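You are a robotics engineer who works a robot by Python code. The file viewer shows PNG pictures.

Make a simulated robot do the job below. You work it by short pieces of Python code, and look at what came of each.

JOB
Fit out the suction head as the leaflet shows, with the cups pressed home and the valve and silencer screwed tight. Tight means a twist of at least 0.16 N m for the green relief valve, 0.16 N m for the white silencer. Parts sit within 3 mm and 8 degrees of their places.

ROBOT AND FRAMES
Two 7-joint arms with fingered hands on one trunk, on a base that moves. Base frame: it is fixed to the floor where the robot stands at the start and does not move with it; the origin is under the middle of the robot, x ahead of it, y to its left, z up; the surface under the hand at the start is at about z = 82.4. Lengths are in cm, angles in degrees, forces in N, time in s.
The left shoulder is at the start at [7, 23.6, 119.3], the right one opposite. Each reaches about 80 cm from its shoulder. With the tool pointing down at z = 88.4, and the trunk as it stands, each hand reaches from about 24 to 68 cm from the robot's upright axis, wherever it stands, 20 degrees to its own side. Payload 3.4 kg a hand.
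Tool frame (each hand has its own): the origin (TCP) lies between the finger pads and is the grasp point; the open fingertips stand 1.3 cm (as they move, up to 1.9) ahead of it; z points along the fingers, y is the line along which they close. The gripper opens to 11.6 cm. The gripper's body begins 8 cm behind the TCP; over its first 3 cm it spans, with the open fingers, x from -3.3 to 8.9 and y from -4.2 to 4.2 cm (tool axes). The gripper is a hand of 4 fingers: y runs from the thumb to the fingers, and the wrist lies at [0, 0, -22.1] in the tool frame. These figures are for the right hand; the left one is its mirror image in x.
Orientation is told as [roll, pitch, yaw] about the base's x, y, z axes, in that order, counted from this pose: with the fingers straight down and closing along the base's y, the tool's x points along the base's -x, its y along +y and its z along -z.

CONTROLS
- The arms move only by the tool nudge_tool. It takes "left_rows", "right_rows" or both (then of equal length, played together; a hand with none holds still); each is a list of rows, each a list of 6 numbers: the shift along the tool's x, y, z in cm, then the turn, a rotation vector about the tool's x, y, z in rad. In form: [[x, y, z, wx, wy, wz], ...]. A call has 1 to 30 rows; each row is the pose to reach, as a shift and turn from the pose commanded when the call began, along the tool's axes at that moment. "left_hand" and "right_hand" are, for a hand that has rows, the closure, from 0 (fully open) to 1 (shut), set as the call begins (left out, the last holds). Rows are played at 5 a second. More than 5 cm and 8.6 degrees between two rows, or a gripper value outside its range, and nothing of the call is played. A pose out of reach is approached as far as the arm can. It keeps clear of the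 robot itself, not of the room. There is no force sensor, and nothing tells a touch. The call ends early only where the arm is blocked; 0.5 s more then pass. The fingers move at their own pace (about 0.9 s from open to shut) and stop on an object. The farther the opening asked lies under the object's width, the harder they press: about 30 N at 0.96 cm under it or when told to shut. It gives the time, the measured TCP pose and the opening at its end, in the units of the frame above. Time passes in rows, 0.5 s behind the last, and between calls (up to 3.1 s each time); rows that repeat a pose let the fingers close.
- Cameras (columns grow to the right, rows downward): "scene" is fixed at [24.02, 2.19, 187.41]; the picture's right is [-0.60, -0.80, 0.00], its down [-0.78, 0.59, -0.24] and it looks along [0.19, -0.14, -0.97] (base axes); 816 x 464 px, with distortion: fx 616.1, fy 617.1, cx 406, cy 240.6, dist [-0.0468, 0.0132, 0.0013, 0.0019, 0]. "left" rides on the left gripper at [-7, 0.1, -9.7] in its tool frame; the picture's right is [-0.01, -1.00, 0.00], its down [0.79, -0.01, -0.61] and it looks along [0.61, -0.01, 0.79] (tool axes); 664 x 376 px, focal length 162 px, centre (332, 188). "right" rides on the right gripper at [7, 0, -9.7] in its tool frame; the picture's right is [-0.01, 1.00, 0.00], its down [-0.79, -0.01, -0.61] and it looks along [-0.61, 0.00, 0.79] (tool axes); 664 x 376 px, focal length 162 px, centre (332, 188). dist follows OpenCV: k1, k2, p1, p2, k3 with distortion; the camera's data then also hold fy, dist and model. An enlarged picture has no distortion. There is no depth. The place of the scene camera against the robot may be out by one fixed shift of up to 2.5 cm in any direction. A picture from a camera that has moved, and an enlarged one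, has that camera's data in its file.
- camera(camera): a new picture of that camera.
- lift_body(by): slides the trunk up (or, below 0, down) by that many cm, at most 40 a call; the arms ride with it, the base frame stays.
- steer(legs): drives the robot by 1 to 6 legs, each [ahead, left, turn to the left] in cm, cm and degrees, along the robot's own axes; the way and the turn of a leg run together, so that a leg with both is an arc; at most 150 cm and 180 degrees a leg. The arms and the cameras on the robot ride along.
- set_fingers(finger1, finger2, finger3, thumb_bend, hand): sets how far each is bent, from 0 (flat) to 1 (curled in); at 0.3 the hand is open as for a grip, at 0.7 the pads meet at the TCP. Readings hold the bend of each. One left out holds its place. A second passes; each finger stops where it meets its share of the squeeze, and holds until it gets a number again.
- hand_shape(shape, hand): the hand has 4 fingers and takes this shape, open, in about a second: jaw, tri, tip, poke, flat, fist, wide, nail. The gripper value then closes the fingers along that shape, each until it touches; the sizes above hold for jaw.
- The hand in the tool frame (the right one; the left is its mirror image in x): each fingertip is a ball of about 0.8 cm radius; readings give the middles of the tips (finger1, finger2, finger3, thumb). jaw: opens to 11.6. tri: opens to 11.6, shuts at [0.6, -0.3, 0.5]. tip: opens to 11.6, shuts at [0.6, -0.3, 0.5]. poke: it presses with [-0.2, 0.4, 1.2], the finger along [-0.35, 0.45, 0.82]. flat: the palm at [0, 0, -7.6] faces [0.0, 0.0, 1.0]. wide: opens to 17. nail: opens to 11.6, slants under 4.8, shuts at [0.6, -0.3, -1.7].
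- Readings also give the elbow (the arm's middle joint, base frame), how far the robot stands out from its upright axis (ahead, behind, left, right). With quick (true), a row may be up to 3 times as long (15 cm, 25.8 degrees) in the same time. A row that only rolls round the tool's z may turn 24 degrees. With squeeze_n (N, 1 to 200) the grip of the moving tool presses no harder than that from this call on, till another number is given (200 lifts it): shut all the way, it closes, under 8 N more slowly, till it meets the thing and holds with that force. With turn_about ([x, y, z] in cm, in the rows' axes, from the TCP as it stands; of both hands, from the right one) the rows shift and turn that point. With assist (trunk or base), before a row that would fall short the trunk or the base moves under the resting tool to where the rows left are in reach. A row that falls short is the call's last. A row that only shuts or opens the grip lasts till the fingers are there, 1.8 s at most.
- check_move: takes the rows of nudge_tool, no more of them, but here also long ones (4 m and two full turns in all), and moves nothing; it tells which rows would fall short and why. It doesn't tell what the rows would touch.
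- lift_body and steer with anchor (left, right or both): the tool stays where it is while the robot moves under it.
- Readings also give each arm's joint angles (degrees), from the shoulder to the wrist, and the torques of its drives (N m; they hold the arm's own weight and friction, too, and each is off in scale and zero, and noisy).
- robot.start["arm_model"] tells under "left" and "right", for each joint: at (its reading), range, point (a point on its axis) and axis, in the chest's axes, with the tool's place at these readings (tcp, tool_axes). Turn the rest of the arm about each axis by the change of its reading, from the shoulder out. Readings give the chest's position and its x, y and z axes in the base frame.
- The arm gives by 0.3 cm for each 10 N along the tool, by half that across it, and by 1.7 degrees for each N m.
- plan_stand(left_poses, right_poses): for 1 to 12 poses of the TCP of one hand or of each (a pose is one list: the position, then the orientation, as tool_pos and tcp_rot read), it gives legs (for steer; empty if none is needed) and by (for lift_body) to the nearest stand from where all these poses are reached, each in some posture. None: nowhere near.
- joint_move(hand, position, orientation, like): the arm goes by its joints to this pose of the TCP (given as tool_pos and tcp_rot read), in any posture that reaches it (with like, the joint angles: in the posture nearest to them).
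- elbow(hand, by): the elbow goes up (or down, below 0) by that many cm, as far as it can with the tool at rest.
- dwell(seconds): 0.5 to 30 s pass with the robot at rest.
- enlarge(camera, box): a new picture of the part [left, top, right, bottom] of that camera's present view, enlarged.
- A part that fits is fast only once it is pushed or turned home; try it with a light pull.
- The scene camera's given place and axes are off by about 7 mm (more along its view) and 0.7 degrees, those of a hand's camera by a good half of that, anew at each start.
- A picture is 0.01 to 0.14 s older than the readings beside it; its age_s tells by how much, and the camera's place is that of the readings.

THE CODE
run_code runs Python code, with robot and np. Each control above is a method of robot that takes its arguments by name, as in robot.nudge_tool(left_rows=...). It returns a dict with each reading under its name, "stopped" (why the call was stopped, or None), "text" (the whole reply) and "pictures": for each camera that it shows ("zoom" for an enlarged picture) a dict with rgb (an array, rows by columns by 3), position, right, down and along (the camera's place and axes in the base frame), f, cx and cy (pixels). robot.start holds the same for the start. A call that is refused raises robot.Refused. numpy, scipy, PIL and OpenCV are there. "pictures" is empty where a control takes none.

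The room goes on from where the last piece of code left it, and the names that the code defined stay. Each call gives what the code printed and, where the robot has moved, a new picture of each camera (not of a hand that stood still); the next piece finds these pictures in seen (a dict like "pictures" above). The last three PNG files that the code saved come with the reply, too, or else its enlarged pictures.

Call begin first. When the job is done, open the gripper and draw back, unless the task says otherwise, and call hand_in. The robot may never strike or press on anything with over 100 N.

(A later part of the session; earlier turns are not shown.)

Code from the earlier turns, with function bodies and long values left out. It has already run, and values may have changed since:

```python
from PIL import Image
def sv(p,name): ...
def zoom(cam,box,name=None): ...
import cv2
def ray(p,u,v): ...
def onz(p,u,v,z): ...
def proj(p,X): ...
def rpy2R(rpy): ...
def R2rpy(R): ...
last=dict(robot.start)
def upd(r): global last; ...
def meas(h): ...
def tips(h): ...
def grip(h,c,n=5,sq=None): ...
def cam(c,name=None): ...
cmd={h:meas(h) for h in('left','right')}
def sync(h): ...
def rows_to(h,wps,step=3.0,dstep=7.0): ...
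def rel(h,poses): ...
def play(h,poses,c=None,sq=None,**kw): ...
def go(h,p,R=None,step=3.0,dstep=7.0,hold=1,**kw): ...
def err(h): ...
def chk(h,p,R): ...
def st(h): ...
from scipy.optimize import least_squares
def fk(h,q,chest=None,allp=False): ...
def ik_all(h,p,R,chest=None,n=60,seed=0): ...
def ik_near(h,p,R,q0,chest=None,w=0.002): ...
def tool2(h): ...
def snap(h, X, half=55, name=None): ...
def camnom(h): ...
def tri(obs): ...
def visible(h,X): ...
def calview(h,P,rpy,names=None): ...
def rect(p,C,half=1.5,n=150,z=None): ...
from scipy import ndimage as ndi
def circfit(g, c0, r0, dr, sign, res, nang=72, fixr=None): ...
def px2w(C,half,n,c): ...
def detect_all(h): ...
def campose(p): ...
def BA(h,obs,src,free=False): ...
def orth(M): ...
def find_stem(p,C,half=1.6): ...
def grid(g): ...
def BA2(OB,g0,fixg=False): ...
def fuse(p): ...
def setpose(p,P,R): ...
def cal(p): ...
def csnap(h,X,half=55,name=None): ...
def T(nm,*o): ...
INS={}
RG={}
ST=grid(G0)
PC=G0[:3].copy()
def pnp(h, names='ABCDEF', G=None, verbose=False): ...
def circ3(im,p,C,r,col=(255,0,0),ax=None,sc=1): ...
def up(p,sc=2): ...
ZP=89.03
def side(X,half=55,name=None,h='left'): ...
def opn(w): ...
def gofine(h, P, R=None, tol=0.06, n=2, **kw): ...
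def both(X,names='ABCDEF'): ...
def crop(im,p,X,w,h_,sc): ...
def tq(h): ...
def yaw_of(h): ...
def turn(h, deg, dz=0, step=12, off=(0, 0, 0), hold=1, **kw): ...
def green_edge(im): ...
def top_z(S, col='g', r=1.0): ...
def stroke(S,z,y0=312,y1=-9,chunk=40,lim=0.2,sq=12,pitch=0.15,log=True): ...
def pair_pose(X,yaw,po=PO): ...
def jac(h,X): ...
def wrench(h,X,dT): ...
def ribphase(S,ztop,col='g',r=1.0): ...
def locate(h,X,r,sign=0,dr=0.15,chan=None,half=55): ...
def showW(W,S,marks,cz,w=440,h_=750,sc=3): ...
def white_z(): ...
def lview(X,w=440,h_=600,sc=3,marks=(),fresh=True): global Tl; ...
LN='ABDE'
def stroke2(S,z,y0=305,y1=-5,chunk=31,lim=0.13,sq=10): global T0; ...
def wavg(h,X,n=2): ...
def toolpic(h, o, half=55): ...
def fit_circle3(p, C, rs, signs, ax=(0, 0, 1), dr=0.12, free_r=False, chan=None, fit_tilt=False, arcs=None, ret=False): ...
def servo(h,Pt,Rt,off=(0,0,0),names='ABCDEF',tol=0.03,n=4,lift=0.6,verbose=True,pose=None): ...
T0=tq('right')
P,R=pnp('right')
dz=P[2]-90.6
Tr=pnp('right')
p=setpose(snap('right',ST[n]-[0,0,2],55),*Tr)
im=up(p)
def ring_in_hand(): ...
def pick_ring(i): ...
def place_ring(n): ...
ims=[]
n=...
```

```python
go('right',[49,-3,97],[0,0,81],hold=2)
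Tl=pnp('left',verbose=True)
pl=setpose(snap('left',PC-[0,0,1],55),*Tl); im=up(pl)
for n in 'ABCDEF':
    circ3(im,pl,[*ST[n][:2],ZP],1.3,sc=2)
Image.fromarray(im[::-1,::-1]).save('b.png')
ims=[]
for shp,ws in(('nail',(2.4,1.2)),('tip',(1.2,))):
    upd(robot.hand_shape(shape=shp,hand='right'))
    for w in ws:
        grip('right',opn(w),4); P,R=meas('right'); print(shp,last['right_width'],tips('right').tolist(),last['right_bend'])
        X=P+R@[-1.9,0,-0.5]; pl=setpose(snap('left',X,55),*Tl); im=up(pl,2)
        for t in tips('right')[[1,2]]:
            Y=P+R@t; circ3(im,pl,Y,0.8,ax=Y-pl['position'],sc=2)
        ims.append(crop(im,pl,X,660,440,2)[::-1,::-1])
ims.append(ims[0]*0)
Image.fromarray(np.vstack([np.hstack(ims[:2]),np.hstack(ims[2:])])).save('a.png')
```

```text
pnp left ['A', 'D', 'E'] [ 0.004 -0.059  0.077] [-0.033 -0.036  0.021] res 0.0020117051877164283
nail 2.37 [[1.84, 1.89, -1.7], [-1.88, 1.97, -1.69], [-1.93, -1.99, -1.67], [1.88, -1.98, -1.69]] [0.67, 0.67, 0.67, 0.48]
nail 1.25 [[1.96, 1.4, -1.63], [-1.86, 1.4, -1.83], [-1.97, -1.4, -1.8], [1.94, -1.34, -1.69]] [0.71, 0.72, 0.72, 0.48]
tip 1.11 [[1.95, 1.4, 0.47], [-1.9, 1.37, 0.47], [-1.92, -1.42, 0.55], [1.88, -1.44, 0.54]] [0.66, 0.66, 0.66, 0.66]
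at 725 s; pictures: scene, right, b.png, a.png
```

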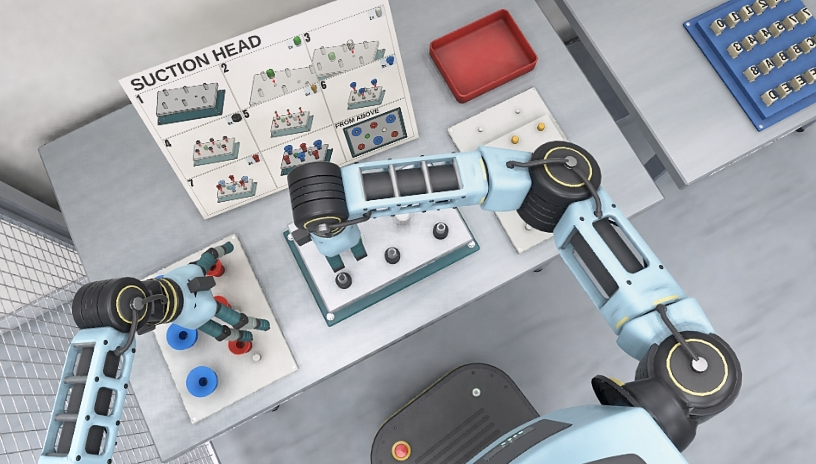

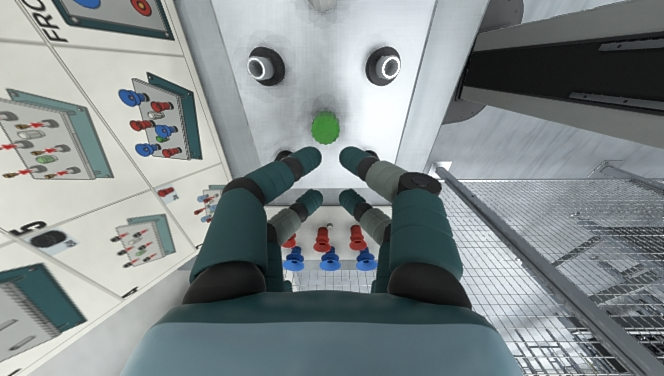

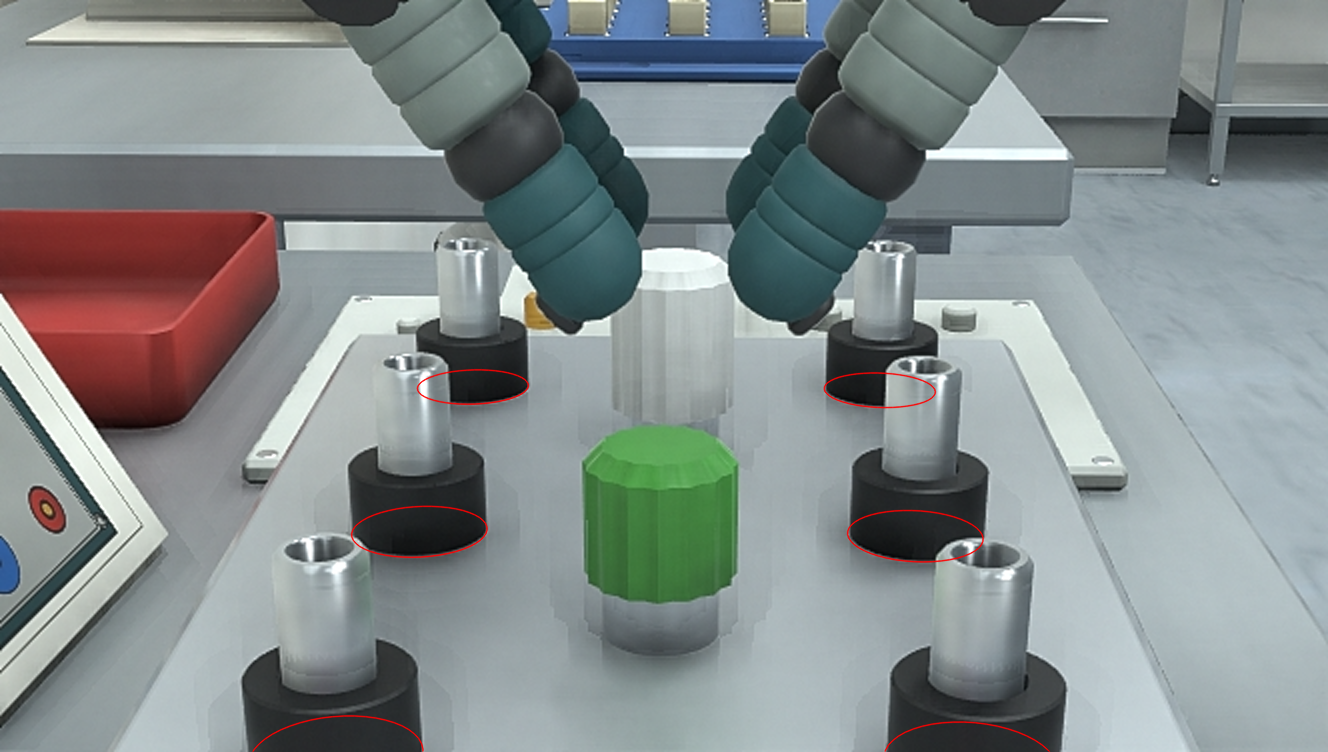

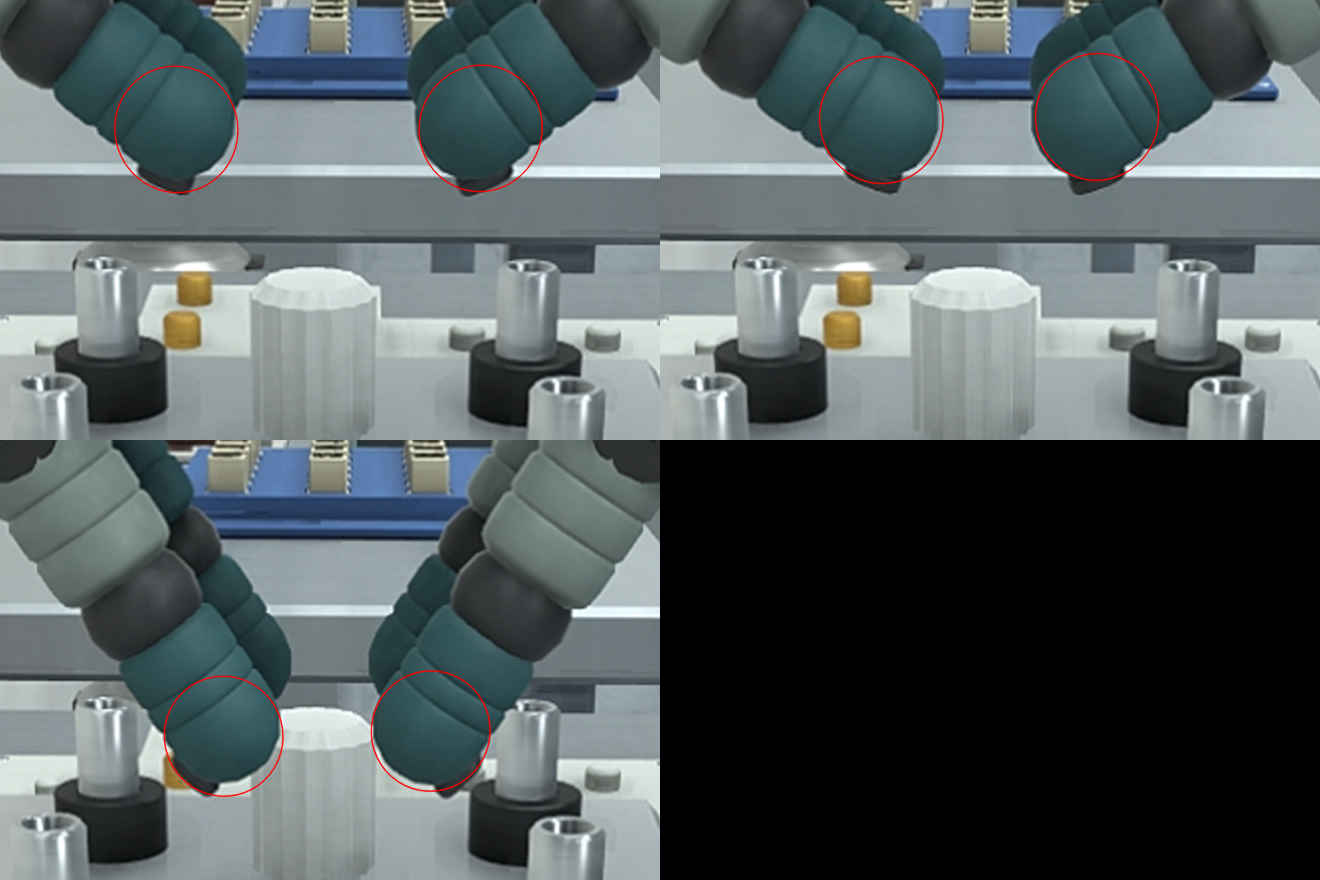

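```python
upd(robot.hand_shape(shape='jaw',hand='right'))
go('right',[47,-30,98],[0,0,171],c=opn(4),hold=0)
go('right',[50,-36,97],hold=0)
IV=[]
for P,yaw in[([54,-36.5,88.5],171),([46,-35,88],171),([44,-35,88],-9),([38,-34,88],-9)]:
    if yaw!=171 and len(IV)==2: go('right',[46,-35,91],[0,0,171],hold=0); turn('right',-180,step=20)
    go('right',P,[0,0,yaw],hold=4); st('right')
    IV.append([csnap('right',INS[i],55) for i in(0,3)])
brass=lambda g:(g[...,0]-g[...,2])
ims=[]
for v in IV:
    row=[]
    for p,i in zip(v,(0,3)):
        im=up(p,3); X=INS[i].copy(); X[2]=85.35
        circ3(im,p,X,0.5,sc=3); circ3(im,p,X-[0,0,1.0],0.6,(0,0,255),sc=3); row.append(crop(im,p,X-[0,0,.5],330,400,3))
    ims.append(np.vstack(row))
Image.fromarray(np.hstack(ims)).save('a.png')
```

```text
right 732.5 [54.09, -36.55, 88.46] [-0.2, 0.1, 170.9] w 3.87 err [ 0.09 -0.05 -0.04] [ 0.182 -0.13  -0.1  ] J [66.8, 53.7, -71.3, 75.1, -103.0, 85.9, -61.3]
right 734.0 [45.93, -34.99, 87.74] [-0.2, 0.2, 170.9] w 3.87 err [-0.07  0.01 -0.26] [ 0.166 -0.229 -0.1  ] J [60.3, 68.3, -71.2, 100.2, -102.2, 82.7, -50.0]
right 739.5 [44.01, -35.01, 87.92] [-0.2, 0.2, -9.1] w 3.87 err [ 0.01 -0.01 -0.08] [-0.166  0.229 -0.1  ] J [52.7, 71.0, -63.6, 105.3, -103.6, 84.3, 131.3]
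right 741.4 [37.67, -33.87, 87.93] [-0.2, 0.2, -9.1] w 3.87 err [-0.33  0.13 -0.07] [-0.166  0.229 -0.1  ] J [47.9, 81.8, -64.2, 120.7, -103.2, 79.3, 137.9]
at 741 s; pictures: scene, right, a.png
```

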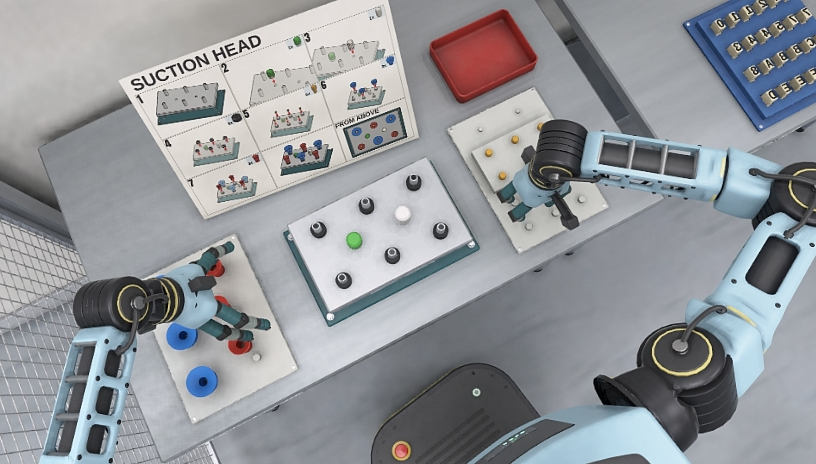

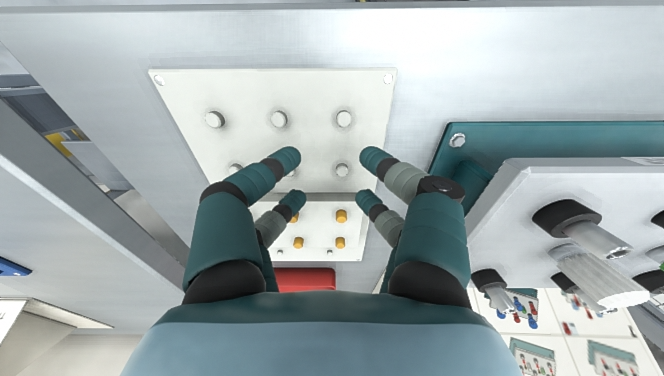

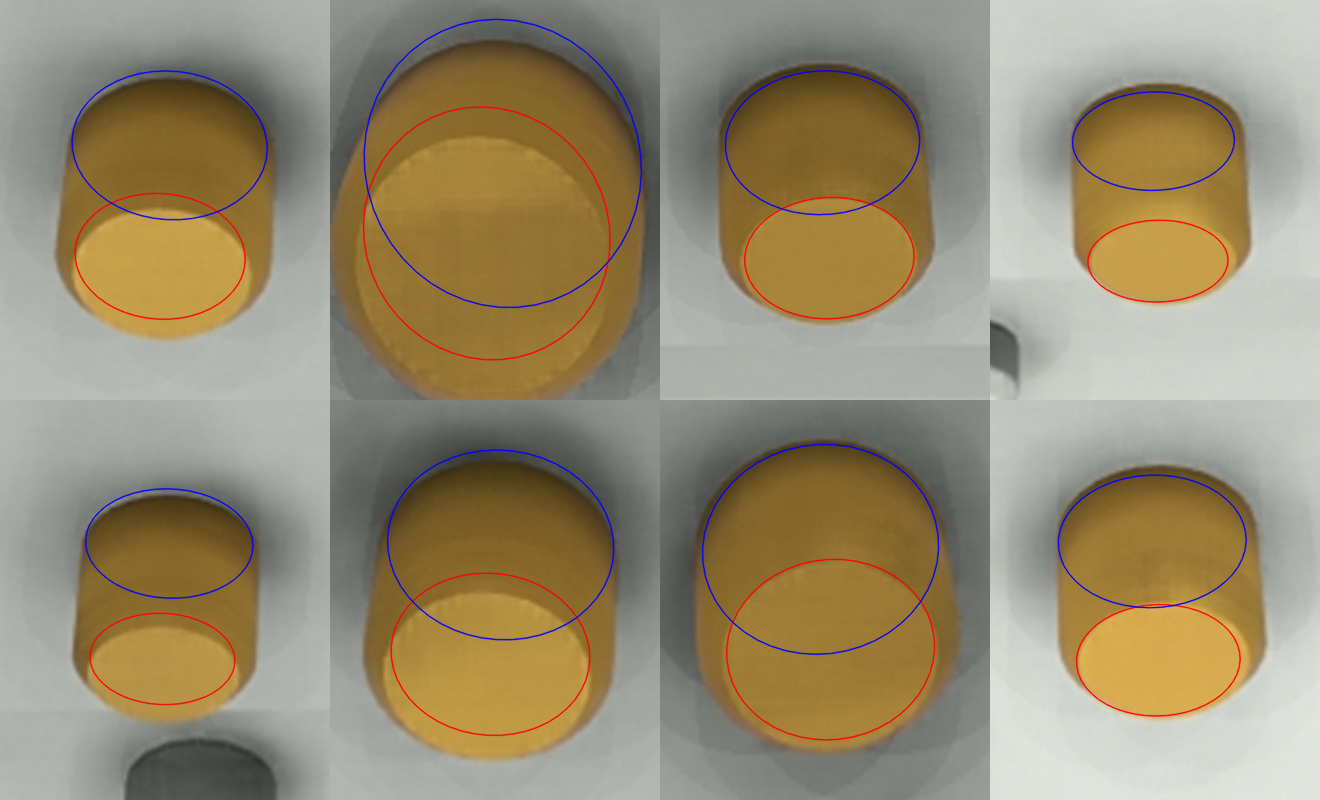

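```python
from skimage import measure as _m
```

```text
Traceback (most recent call last):
  File "code56", line 2, in <module>
    from skimage import measure as _m
ModuleNotFoundError: No module named 'skimage'
at 741 s; pictures: none, as the robot has not moved
```

```python
def P2(p,X):
    d=X-p['position']; z=d@p['along']; return np.stack([p['cx']+p['f']*(d@p['right'])/z,p['cy']+p['f']*(d@p['down'])/z],-1)
_A=np.arange(64)*2*np.pi/64; _D=np.c_[np.cos(np.arange(180)*np.pi/90),np.sin(np.arange(180)*np.pi/90)]
def hullpts(C,ax,prof):
    ax=np.array(ax,float); ax=ax/np.linalg.norm(ax); u=np.cross(ax,[0,1,0.001]); u/=np.linalg.norm(u); v=np.cross(ax,u)
    ring=np.cos(_A)[:,None]*u+np.sin(_A)[:,None]*v
    return np.vstack([C+ax*s+r*ring for s,r in prof])
def sdist(p,pts,C,ax,parts):
    out=[]
    for prof in parts:
        q=P2(p,hullpts(C,ax,prof)); H=(q@_D.T).max(0); out.append((pts@_D.T-H).max(1))
    return np.min(out,0)
def draw_parts(im,p,C,ax,parts,sc=1,col=(255,0,0)):
    for prof in parts:
        q=P2(p,hullpts(C,ax,prof)); hl=cv2.convexHull((((q+.5)*sc-.5)*16).astype('i4')); cv2.polylines(im,[hl],True,col,1,cv2.LINE_AA,4)
def score(p,kind):
    f=p['rgb'].astype('f4'); s=f.sum(2)+30
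    if kind=='brass': return (f[...,0]-f[...,2])/s,0.12
    if kind=='red': return (f[...,0]-f[...,1])/s,0.15
    if kind=='blue': return (f[...,2]-f[...,1])/s,0.10
def outline(p,kind,near):
    g,th=score(p,kind); g=cv2.resize(cv2.GaussianBlur(g,(0,0),0.7),None,fx=3,fy=3,interpolation=cv2.INTER_LINEAR)
    m=(g>th).astype('u1'); cs,_=cv2.findContours(m,cv2.RETR_EXTERNAL,cv2.CHAIN_APPROX_NONE)
    cs=[c for c in cs if len(c)>60]
    if not cs: return np.zeros((0,2))
    c=max(cs,key=lambda c:cv2.pointPolygonTest(c,(float(near[0]*3+1),float(near[1]*3+1)),True))
    pts=(c[::4,0,:]-1)/3.; H,W_=p['rgb'].shape[:2]
    return pts[(pts[:,0]>1)&(pts[:,0]<W_-2)&(pts[:,1]>1)&(pts[:,1]<H-2)]
HEAD=[(0,0.52),(0.12,0.635),(1.0,0.635),(1.1,0.6)]
# joint fit over the close views: place, height and size
for j,i in enumerate((0,3)):
    ps=[v[j] for v in IV]; X=INS[i].copy(); X[2]=85.45; pts=[outline(p,'brass',proj(p,X-[0,0,.4])) for p in ps]
    def f(x):
        prof=[(0,x[3]-x[5]),(x[5],x[3]),(x[4],x[3])]
        return np.concatenate([sdist(p,q,x[:3]+np.r_[x[6+2*k:8+2*k],0],[0,0,-1],[prof]) for k,(p,q) in enumerate(zip(ps,pts))]+[x[6:]/0.06*5])
    s=least_squares(f,[*X,0.63,1.05,0.11]+[0]*8,loss='cauchy',f_scale=1); print(s.x,np.median(np.abs(s.fun)))
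```

```text
[ 49.381 -34.682  85.443   0.627   1.073   0.162   0.003  -0.002  -0.025   0.03    0.041  -0.007  -0.001   0.043] 0.2069093612651045
[ 44.433 -33.89   85.566   0.627   1.183   0.281  -0.     -0.003  -0.001   0.023   0.055  -0.012  -0.002   0.034] 0.1779815016673325
at 741 s; pictures: none, as the robot has not moved
```

```python
HEAD=[(0,0.52),(0.12,0.627),(1.08,0.627)]
ZI=85.46
for i in INS: INS[i]=np.array([INS[i][0]-0.07,INS[i][1]+0.01,ZI])
def fit_part(p,kind,C,ax,parts,free=(0,1),tilt=False,mid=0.4,pts=None):
    C=np.array(C,float); ax=np.array(ax,float)
    if pts is None: pts=outline(p,kind,proj(p,C+ax*mid))
    if len(pts)<20: return C,ax,0
    u=np.cross([0,1,0],ax); v=np.cross(ax,u)
    def un(x):
        c=C.copy(); c[list(free)]+=x[:len(free)]
        a=ax+(x[-2]*u+x[-1]*v if tilt else 0); return c,a/np.linalg.norm(a)
    x=np.zeros(len(free)+2*tilt)
    for fs in(6,1):
        s=least_squares(lambda x:sdist(p,pts,*un(x),parts),x,loss='cauchy',f_scale=fs,diff_step=None,x_scale=0.1); x=s.x
    c,a=un(x); return c,a,float((np.abs(s.fun)<1.2).mean())
PO=np.array([1.9,0.02,0.5])
def loc_ins(h,X):
    p=csnap(h,X-[0,0,.3],55); C,a,q=fit_part(p,'brass',X,[0,0,-1],[HEAD]); P,R=p['T']
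    return C,R.T@(C-P),q,p
def approach_ins(i,yaw=171):
    h='right'; X=INS[i]
    P,R=pair_pose([X[0],X[1],86.9],yaw,PO); go(h,P,R,step=2,hold=3,c=opn(2.2))
    for k in range(3):
        C,lo,q,p=loc_ins(h,X); d=p['T'][1]@np.r_[lo[:2]-PO[:2],0]; print(' loc',C,lo,q)
        assert q>0.5 and np.linalg.norm(d)<0.5
        if k==0: go(h,cmd[h][0]+[d[0],d[1],lo[2]*-1+0.0],step=0.4,hold=2) if 0 else go(h,cmd[h][0]+[d[0],d[1],86.15-p['T'][0][2]],step=0.4,hold=2)
        elif np.linalg.norm(d)>0.09 and k==1: go(h,cmd[h][0]+[d[0]*.8,d[1]*.8,0],hold=2)
        else: break
    T0=tq(h); z=p['T'][0][2]
    go(h,cmd[h][0]+[0,0,85.72-z],step=0.15,hold=2)
    C,lo,q,p=loc_ins(h,X); print(' touch',p['T'][0],wrench(h,X,tq(h)-T0),lo,q)
    return p
go('right',[40,-35,91],[0,0,-9],hold=0); turn('right',180,step=20)
p=approach_ins(3); Image.fromarray(up(p)).save('a.png')
```

```text
loc [ 44.498 -33.888  85.46 ] [ 2.099 -0.025  2.011] 0.9917355371900827
 loc [ 44.544 -33.955  85.46 ] [1.853 0.09  0.688] 0.8973384030418251
 touch [ 42.64  -33.501  85.754] [-0.481 -0.406 -2.701  0.028] [1.902 0.151 0.296] 0.7026022304832714
at 749 s; pictures: scene, right, a.png
```

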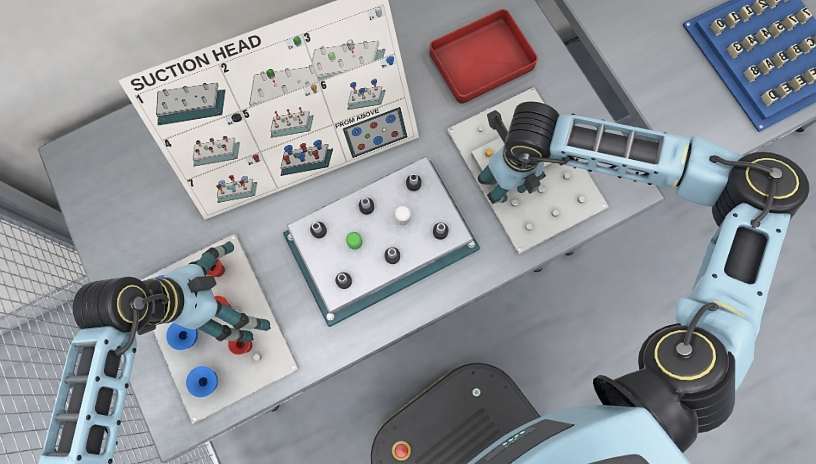

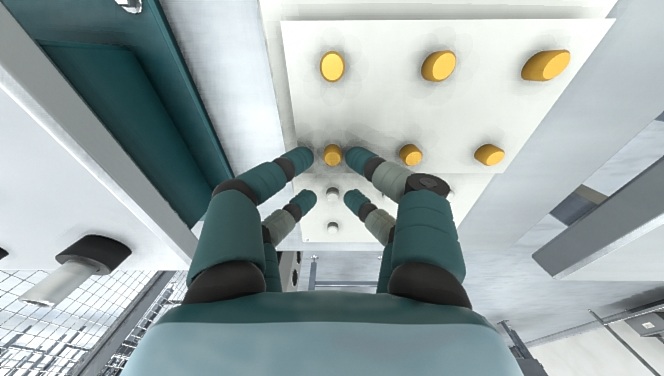

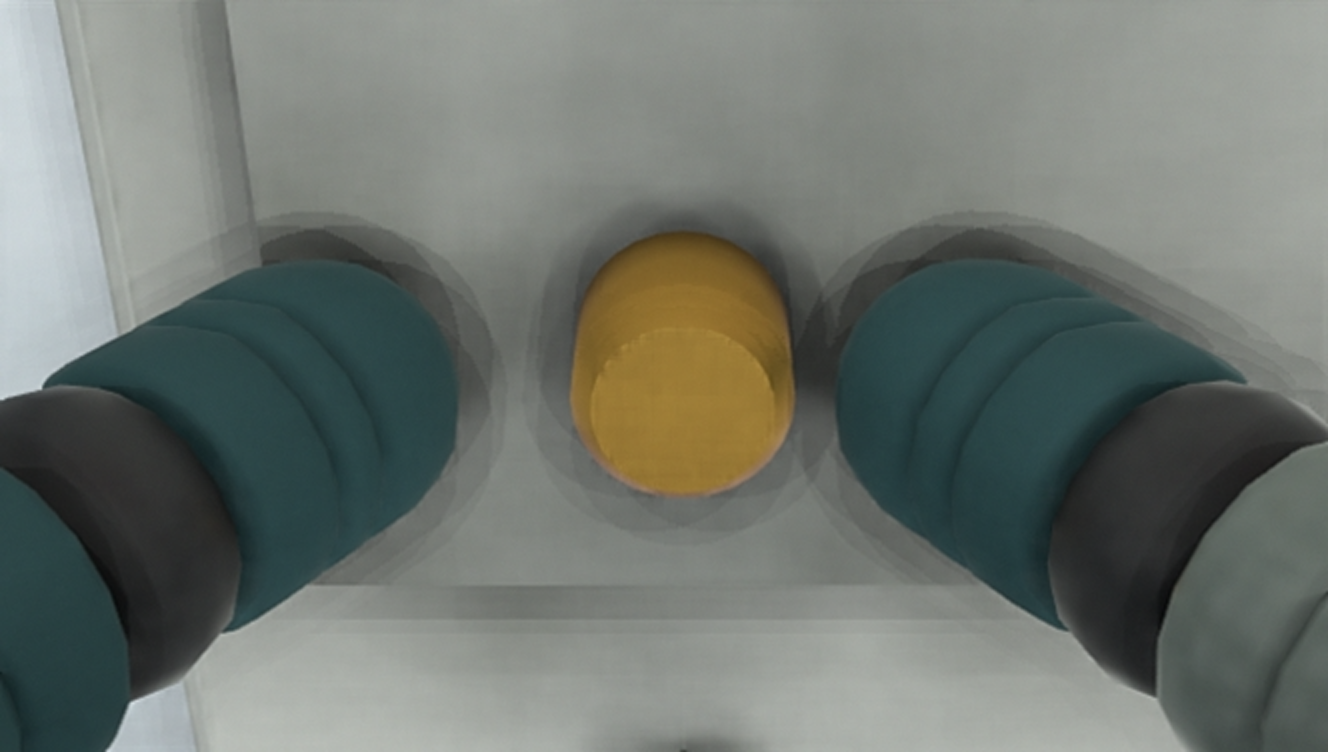

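```python
h='right'; R=cmd[h][1]
go(h,cmd[h][0]+R@[0,0.12,-0.3],hold=1); go(h,cmd[h][0]+R@[0,0,0.26],step=0.15,hold=2)
C,lo,q,p0=loc_ins(h,INS[3]); print(lo,q,p0['T'][0])
grip(h,1.0,7,sq=6); print(tips(h),last['right_width'])
p1=toolpic(h,[1.9,0,1])
go(h,cmd[h][0]+[0,0,0.7],step=0.2,hold=2); p2=toolpic(h,[1.9,0,1]); print(tips(h))
Image.fromarray(np.vstack([p1['rgb'],p2['rgb']])).save('a.png')
for p in(p1,p2): print(fit_part(p,'brass',[1.9,0,0.3],[0,0,1],[HEAD]))
```

```text
[ 1.817 -0.012  0.36 ] 0.7849056603773585 [ 42.704 -33.662  85.82 ]
[[ 1.91  1.28  0.4 ]
 [-1.9   0.55  0.41]
 [-1.91 -0.66  0.4 ]
 [ 1.94 -1.17  0.43]] 0.73
[[ 1.91  1.28  0.4 ]
 [-1.9   0.55  0.41]
 [-1.91 -0.66  0.4 ]
 [ 1.94 -1.17  0.43]]
(array([1.797, 0.004, 0.3  ]), array([0., 0., 1.]), 0.5276752767527675)
(array([1.817, 0.017, 0.3  ]), array([0., 0., 1.]), 0.4568345323741007)
at 754 s; pictures: scene, right, a.png
```

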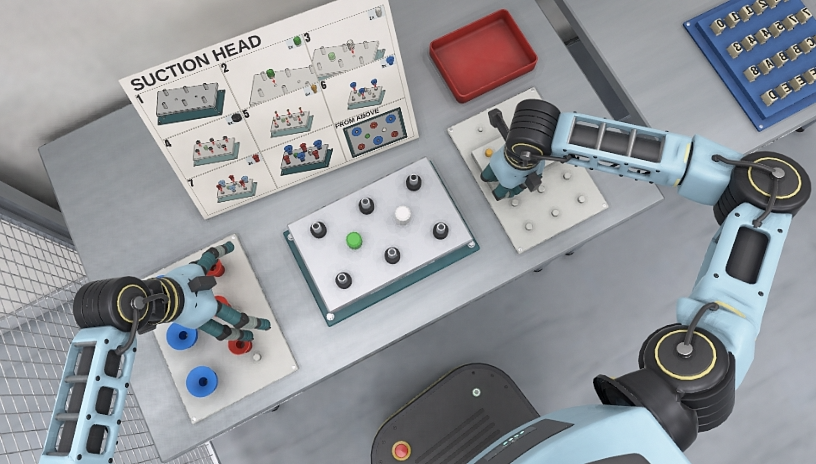

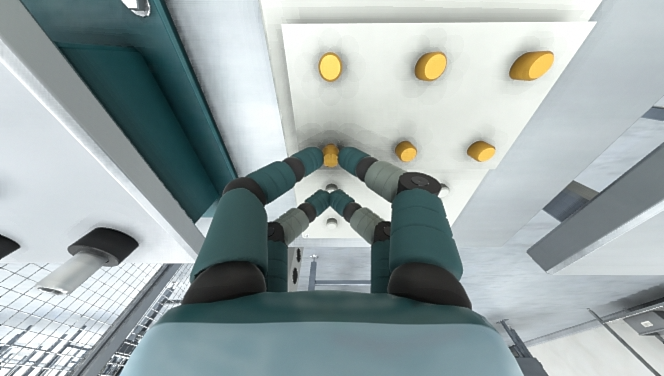

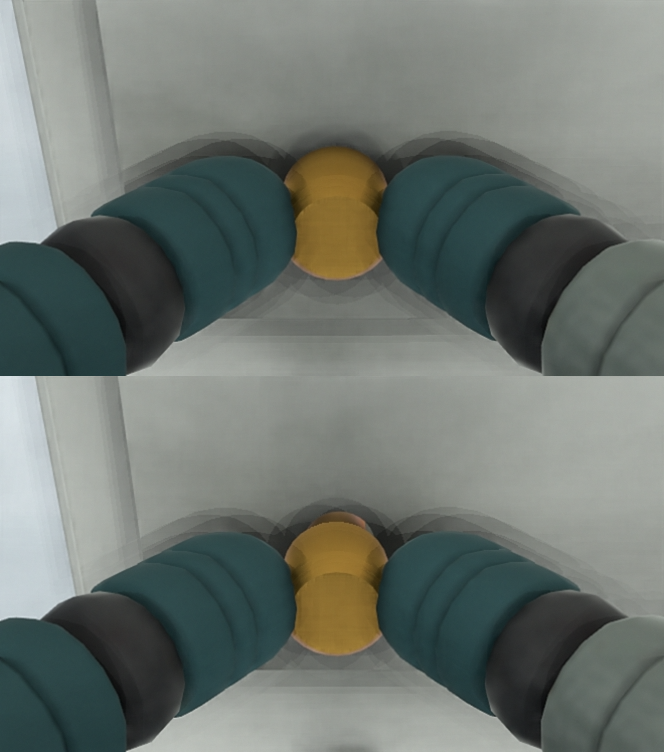

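```python
go(h,cmd[h][0]+[0,0,2.0],step=0.4,hold=2); p3=toolpic(h,[1.9,0,1.3])
go(h,[cmd[h][0][0],cmd[h][0][1],98.5],step=2,hold=0)
n='C'; OFF=np.array([1.82,0.02,2.8])
P,R=pair_pose(ST[n]+[0,0,3.3],171,OFF); go(h,P,R,step=2.5,hold=0)
P,R=pair_pose(ST[n]+[0,0,0.9],171,OFF); go(h,P,R,step=1,hold=3)
Tr=pnp(h,verbose=True); p4=toolpic(h,[1.9,0,1.3])
go('left',[51.5,8,97],[0,30,81],hold=3)
Tr=pnp(h,verbose=True)
im=lview(ST[n]+[0,0,1.8],660,752,5,marks=[(Tr[0]+Tr[1]@[1.82,0.02,0.33],0.52),(Tr[0]+Tr[1]@OFF,0.42),(ST[n],0.62)])
Image.fromarray(np.hstack([np.vstack([p3['rgb'],p4['rgb']]),im])).save('a.png')
```

```text
pnp right ['B', 'C', 'D', 'F'] [-0.003  0.056  0.038] [-0.096  0.055  0.019] res 0.005268144215639141
pnp right ['B', 'C', 'D', 'F'] [-0.004  0.068  0.041] [-0.09   0.037  0.025] res 0.00599716874692964
at 762 s; pictures: scene, right, left, a.png
```

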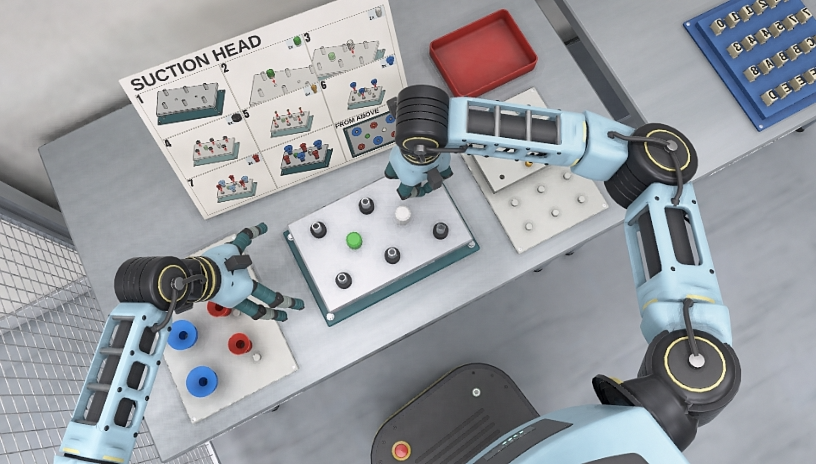

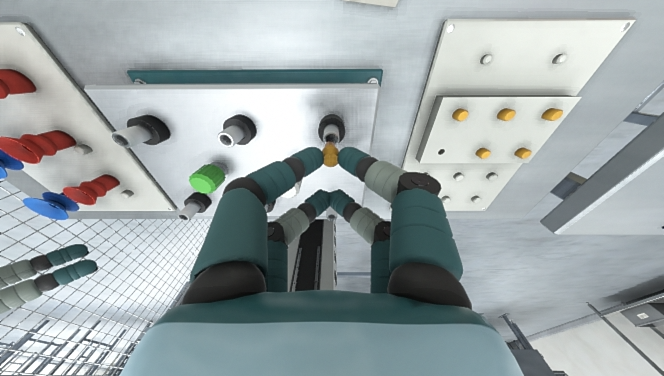

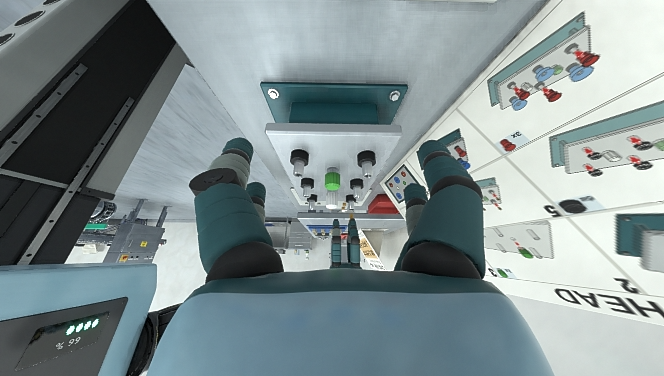

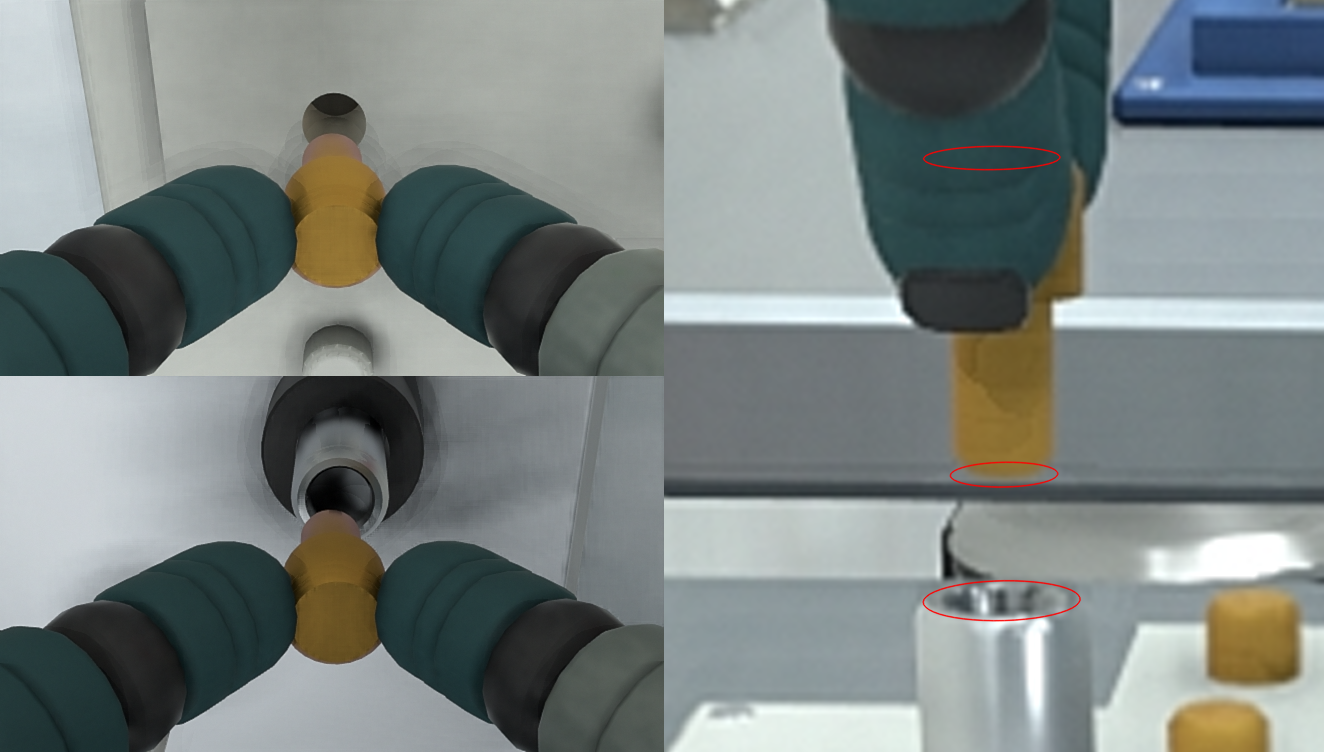

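```python
SHANK=[(1.0,0.40),(2.40,0.40),(2.48,0.33)]
def totool(p,T):
    P,R=T; q=dict(p); q.update(position=R.T@(p['position']-P),right=R.T@p['right'],down=R.T@p['down'],along=R.T@p['along']); return q
def fit_multi(ps,kind,C,parts,mids,prior=(0.3,0.3,0.15,0.08,0.05)):
    C=np.array(C,float); pts=[outline(p,kind,proj(p,C+[0,0,m])) for p,m in zip(ps,mids)]
    def un(x): a=np.array([x[3],x[4],1.]); return C+x[:3],a/np.linalg.norm(a)
    def f(x): return np.concatenate([sdist(p,q,*un(x),parts)*w for p,q,w in zip(ps,pts,(1,2,2)) if len(q)]+[x/np.array(prior)])
    x=np.zeros(5)
    for fs in(5,1): s=least_squares(f,x,loss='cauchy',f_scale=fs,x_scale=[.1,.1,.1,.05,.05]); x=s.x
    c,a=un(x); return c,a,[round(float((np.abs(sdist(p,q,c,a,parts))<1.2).mean()),2) if len(q) else 0 for p,q in zip(ps,pts)]
def ins_pose(n,C0=(1.85,0.02,0.33)):
    global Tl
    Tr=pnp('right'); Tl=pnp('left',LN)
    pr=toolpic('right',[1.9,0,1.3]); X=Tr[0]+Tr[1]@[1.9,0,1.5]; pl=totool(setpose(snap('left',X,55),*Tl),Tr)
    c,a,q=fit_multi([pr,pl],'brass',C0,[HEAD,SHANK],[0.6,2.0])
    i1=up(pr,2); draw_parts(i1,pr,c,a,[HEAD,SHANK],2); i2=up(pl,4); draw_parts(i2,pl,c,a,[HEAD,SHANK],4)
    vis=np.hstack([crop(i1,pr,c+a*1.8,330,500,2),crop(i2,pl,c+a*2,330,500,4)[::-1,::-1]])
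    return c,a,q,vis,Tr
LN='ABCDEF'
c,a,q,vis,Tr=ins_pose(n); print(c,np.degrees(a[:2]),q,c+a*2.48)
Image.fromarray(vis).save('a.png')
```

```text
[1.866 0.037 0.26 ] [-3.731 -3.282] [0.41, 0.49] [ 1.704 -0.105  2.731]
at 762 s; pictures: a.png
```

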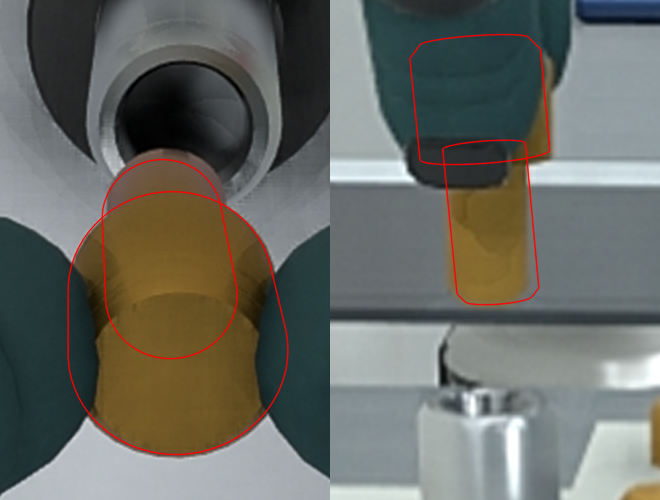

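```python
def score(p,kind):
    f=p['rgb'].astype('f4'); s=f.sum(2)+30
    if kind=='brass': return (f[...,0]-f[...,2])/s,(0.075 if p['h']=='right' else 0.13)
    if kind=='red': return (f[...,0]-f[...,1])/s,0.15
    if kind=='blue': return (f[...,2]-f[...,1])/s,0.10
def outline(p,kind,near,skipdark=True):
    g,th=score(p,kind); g0=cv2.GaussianBlur(g,(0,0),0.7); g=cv2.resize(g0,None,fx=3,fy=3,interpolation=cv2.INTER_LINEAR)
    m=(g>th).astype('u1'); cs,_=cv2.findContours(m,cv2.RETR_EXTERNAL,cv2.CHAIN_APPROX_NONE)
    cs=[c for c in cs if len(c)>60]
    if not cs: return np.zeros((0,2))
    c=max(cs,key=lambda c:cv2.pointPolygonTest(c,(float(near[0]*3+1),float(near[1]*3+1)),True))
    pts=(c[::3,0,:]-1)/3.; H,W_=p['rgb'].shape[:2]
    pts=pts[(pts[:,0]>1)&(pts[:,0]<W_-2)&(pts[:,1]>1)&(pts[:,1]<H-2)]
    gb=cv2.GaussianBlur(g0,(0,0),1.5); S=lambda im,q:ndi.map_coordinates(im,[q[:,1],q[:,0]],order=1,mode='nearest')
    nn=-np.c_[S(np.gradient(gb,axis=1),pts),S(np.gradient(gb,axis=0),pts)]; nn/=np.linalg.norm(nn,axis=1)[:,None]+1e-9
    f=cv2.GaussianBlur(p['rgb'].astype('f4'),(0,0),0.8); o=np.stack([S(f[...,k],pts+4*nn) for k in range(3)],1)
    teal=((o[:,1]-o[:,0])/(o.sum(1)+15)>0.075)
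    keep=~teal
    if skipdark and p['h']=='left': keep&=o.mean(1)>70
    keep=~ndi.binary_dilation(~keep,iterations=2)
    return pts[keep]
def ins_pose(n,C0=(1.85,0.02,0.33)):
    global Tl
    Tr=pnp('right'); Tl=pnp('left',LN)
    pr=toolpic('right',[1.9,0,1.3]); X=Tr[0]+Tr[1]@[1.9,0,1.5]; pl=totool(setpose(snap('left',X,55),*Tl),Tr)
    c,a,q=fit_multi([pr,pl],'brass',C0,[HEAD,SHANK],[0.6,2.0])
    i1=up(pr,2); draw_parts(i1,pr,c,a,[HEAD,SHANK],2); i2=up(pl,4); draw_parts(i2,pl,c,a,[HEAD,SHANK],4)
    for im,p,sc,m in((i1,pr,2,.6),(i2,pl,4,2.0)):
        for u,v in outline(p,'brass',proj(p,np.array(C0)+[0,0,m]))[::3]: cv2.circle(im,(int((u+.5)*sc),int((v+.5)*sc)),1,(0,255,0),-1)
    vis=np.hstack([crop(i1,pr,c+a*1.8,330,500,2),crop(i2,pl,c+a*2,330,500,4)[::-1,::-1]])
    return c,a,q,vis,Tr
c,a,q,vis,Tr=ins_pose(n); print(c,np.degrees(a[:2]),q,c+a*2.48)
Image.fromarray(vis).resize((1188,900)).save('a.png')
```

```text
[1.835 0.028 0.269] [-1.856 -2.265] [0.78, 0.7] [ 1.755 -0.07   2.746]
at 762 s; pictures: a.png
```

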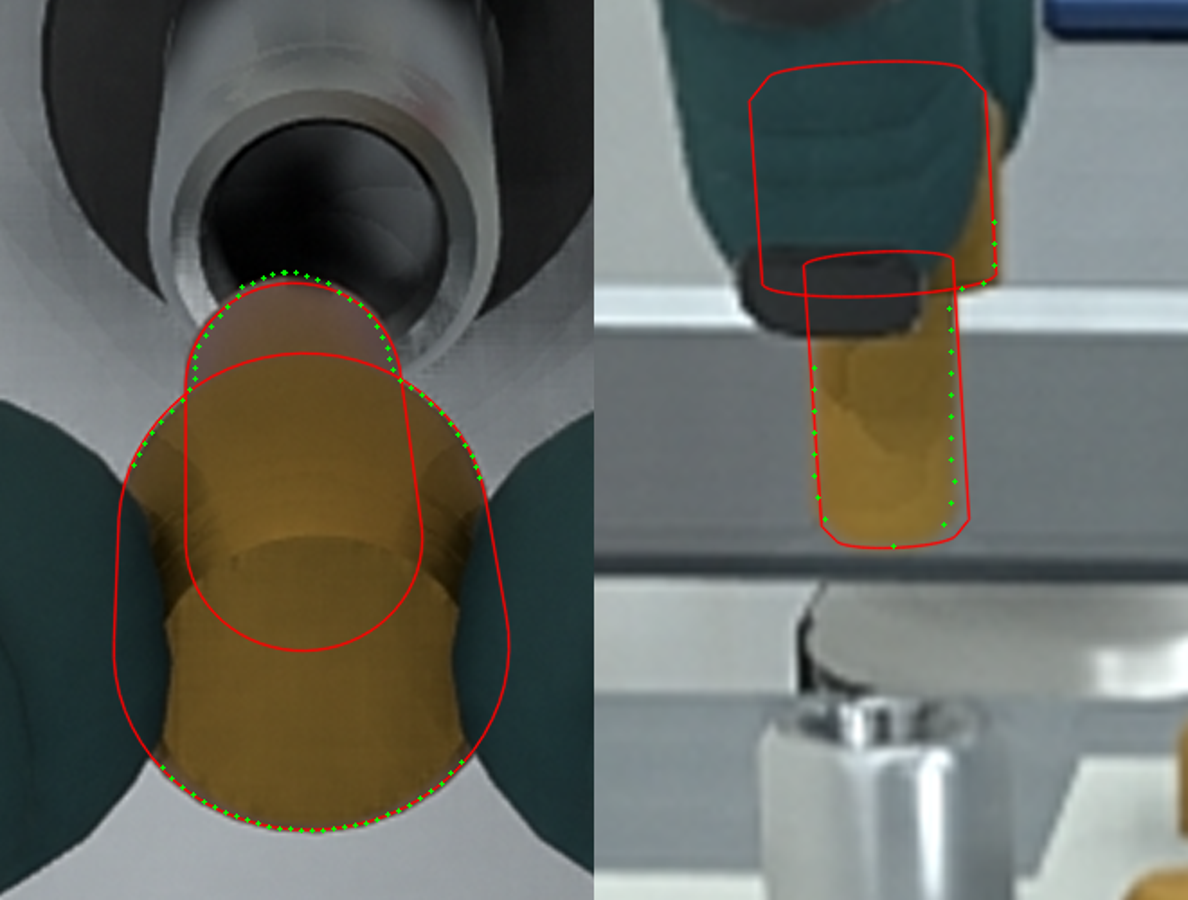

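```python
SHANK=[(1.0,0.39),(2.40,0.39),(2.48,0.32)]
def score(p,kind):
    f=p['rgb'].astype('f4'); s=f.sum(2)+30
    if kind=='brass': return (f[...,0]-f[...,2])/s,(0.075 if p['h']=='right' else 0.09)
    if kind=='red': return (f[...,0]-f[...,1])/s,0.15
    if kind=='blue': return (f[...,2]-f[...,1])/s,0.10
def fit_multi(ps,kind,C,parts,mids,prior=(0.3,0.3,0.15,0.08,0.05),ws=(1,4,4)):
    C=np.array(C,float); pts=[outline(p,kind,proj(p,C+[0,0,m])) for p,m in zip(ps,mids)]
    def un(x): a=np.array([x[3],x[4],1.]); return C+x[:3],a/np.linalg.norm(a)
    def f(x,fs):
        out=[]
        for p,q,w in zip(ps,pts,ws):
            if len(q): d=sdist(p,q,*un(x),parts); out.append(w*fs*np.sign(d)*np.sqrt(np.log1p((d/fs)**2)))
        return np.concatenate(out+[x/np.array(prior)])
    x=np.zeros(5)
    for fs in(5,1): s=least_squares(f,x,args=(fs,),x_scale=[.1,.1,.1,.05,.05]); x=s.x
    c,a=un(x); return c,a,[round(float((np.abs(sdist(p,q,c,a,parts))<1.2).mean()),2) if len(q) else 0 for p,q in zip(ps,pts)]
c,a,q,vis,Tr=ins_pose(n); tip=c+a*2.48; print(c,np.degrees(a[:2]),q,tip)
mid=c+a*2.3; mid[2]=tip[2]
go(h,cmd[h][0]-[0,0,0.55],step=0.3,hold=2)
P,R,e=servo(h,ST[n]+[0,0,0.35],[0,0,171],mid,tol=0.04,n=4); T0=tq(h)
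go(h,cmd[h][0]-[0,0,0.8],step=0.12,hold=2)
c1,a1,q,vis1,Tr=ins_pose(n,c); print(c1,np.degrees(a1[:2]),q,Tr[0]+Tr[1]@tip-ST[n],wrench(h,ST[n],tq(h)-T0))
Image.fromarray(np.hstack([vis,vis1])).save('a.png')
```

```text
[1.8   0.049 0.284] [-0.042 -3.385] [0.75, 1.0] [ 1.799 -0.097  2.759]
  servo 0 [ 0.075 -0.11  -0.136] [ 0.  -0.1 -0.1]
  servo 1 [-0.086 -0.021  0.027] [ 0.  -0.1 -0.1]
  servo 2 [0.048 0.001 0.004] [ 0.  -0.1 -0.1]
  servo 3 [-0.002 -0.076  0.002] [ 0.  -0.1 -0.1]
  servo 4 [-0.044  0.073 -0.049] [ 0.  -0.1 -0.1]
[1.79  0.032 0.313] [-0.705 -3.152] [0.56, 0.74] [ 0.064 -0.007 -0.525] [ 0.138  0.166 -0.292 -0.013]
at 770 s; pictures: scene, right, a.png
```

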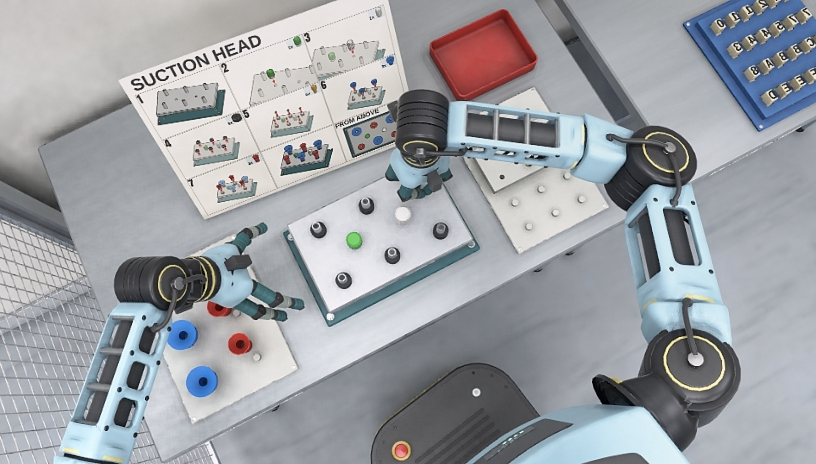

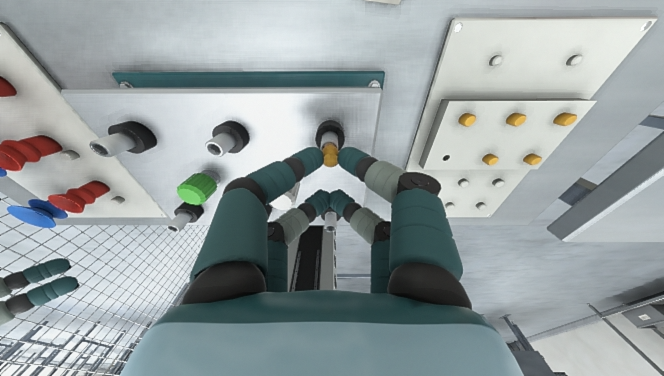

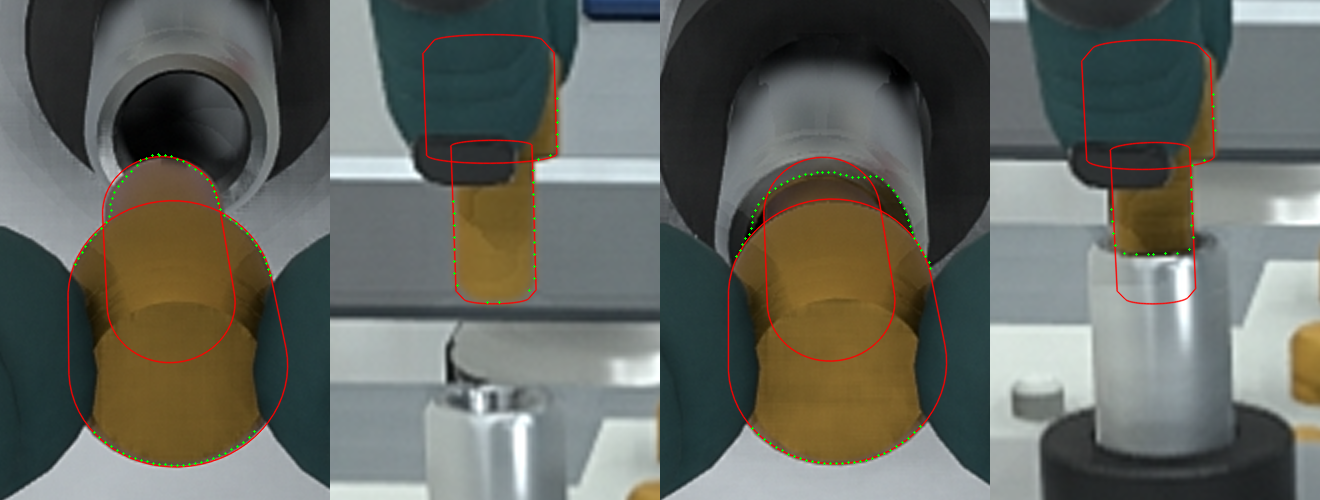

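```python
go(h,cmd[h][0]-[0,0,0.8],step=0.15,hold=2); Tr=pnp(h); print(Tr[0]+Tr[1]@tip-ST[n],wrench(h,ST[n],tq(h)-T0))
i1=lview(ST[n]+[0,0,0.5],440,500,4)
grip(h,opn(2.0),4)
i2=lview(ST[n]+[0,0,0.5],440,500,4)
go(h,cmd[h][0]+[0,0,4],step=0.8,hold=1)
i3=lview(ST[n]+[0,0,0.5],440,500,4,marks=[(ST[n]+[0,0,1.1],0.52)])
Image.fromarray(np.hstack([i1,i2,i3])).save('a.png')
```

```text
[ 0.013 -0.005 -1.217] [ 0.079 -0.048 -0.589  0.001]
at 775 s; pictures: scene, right, a.png
```

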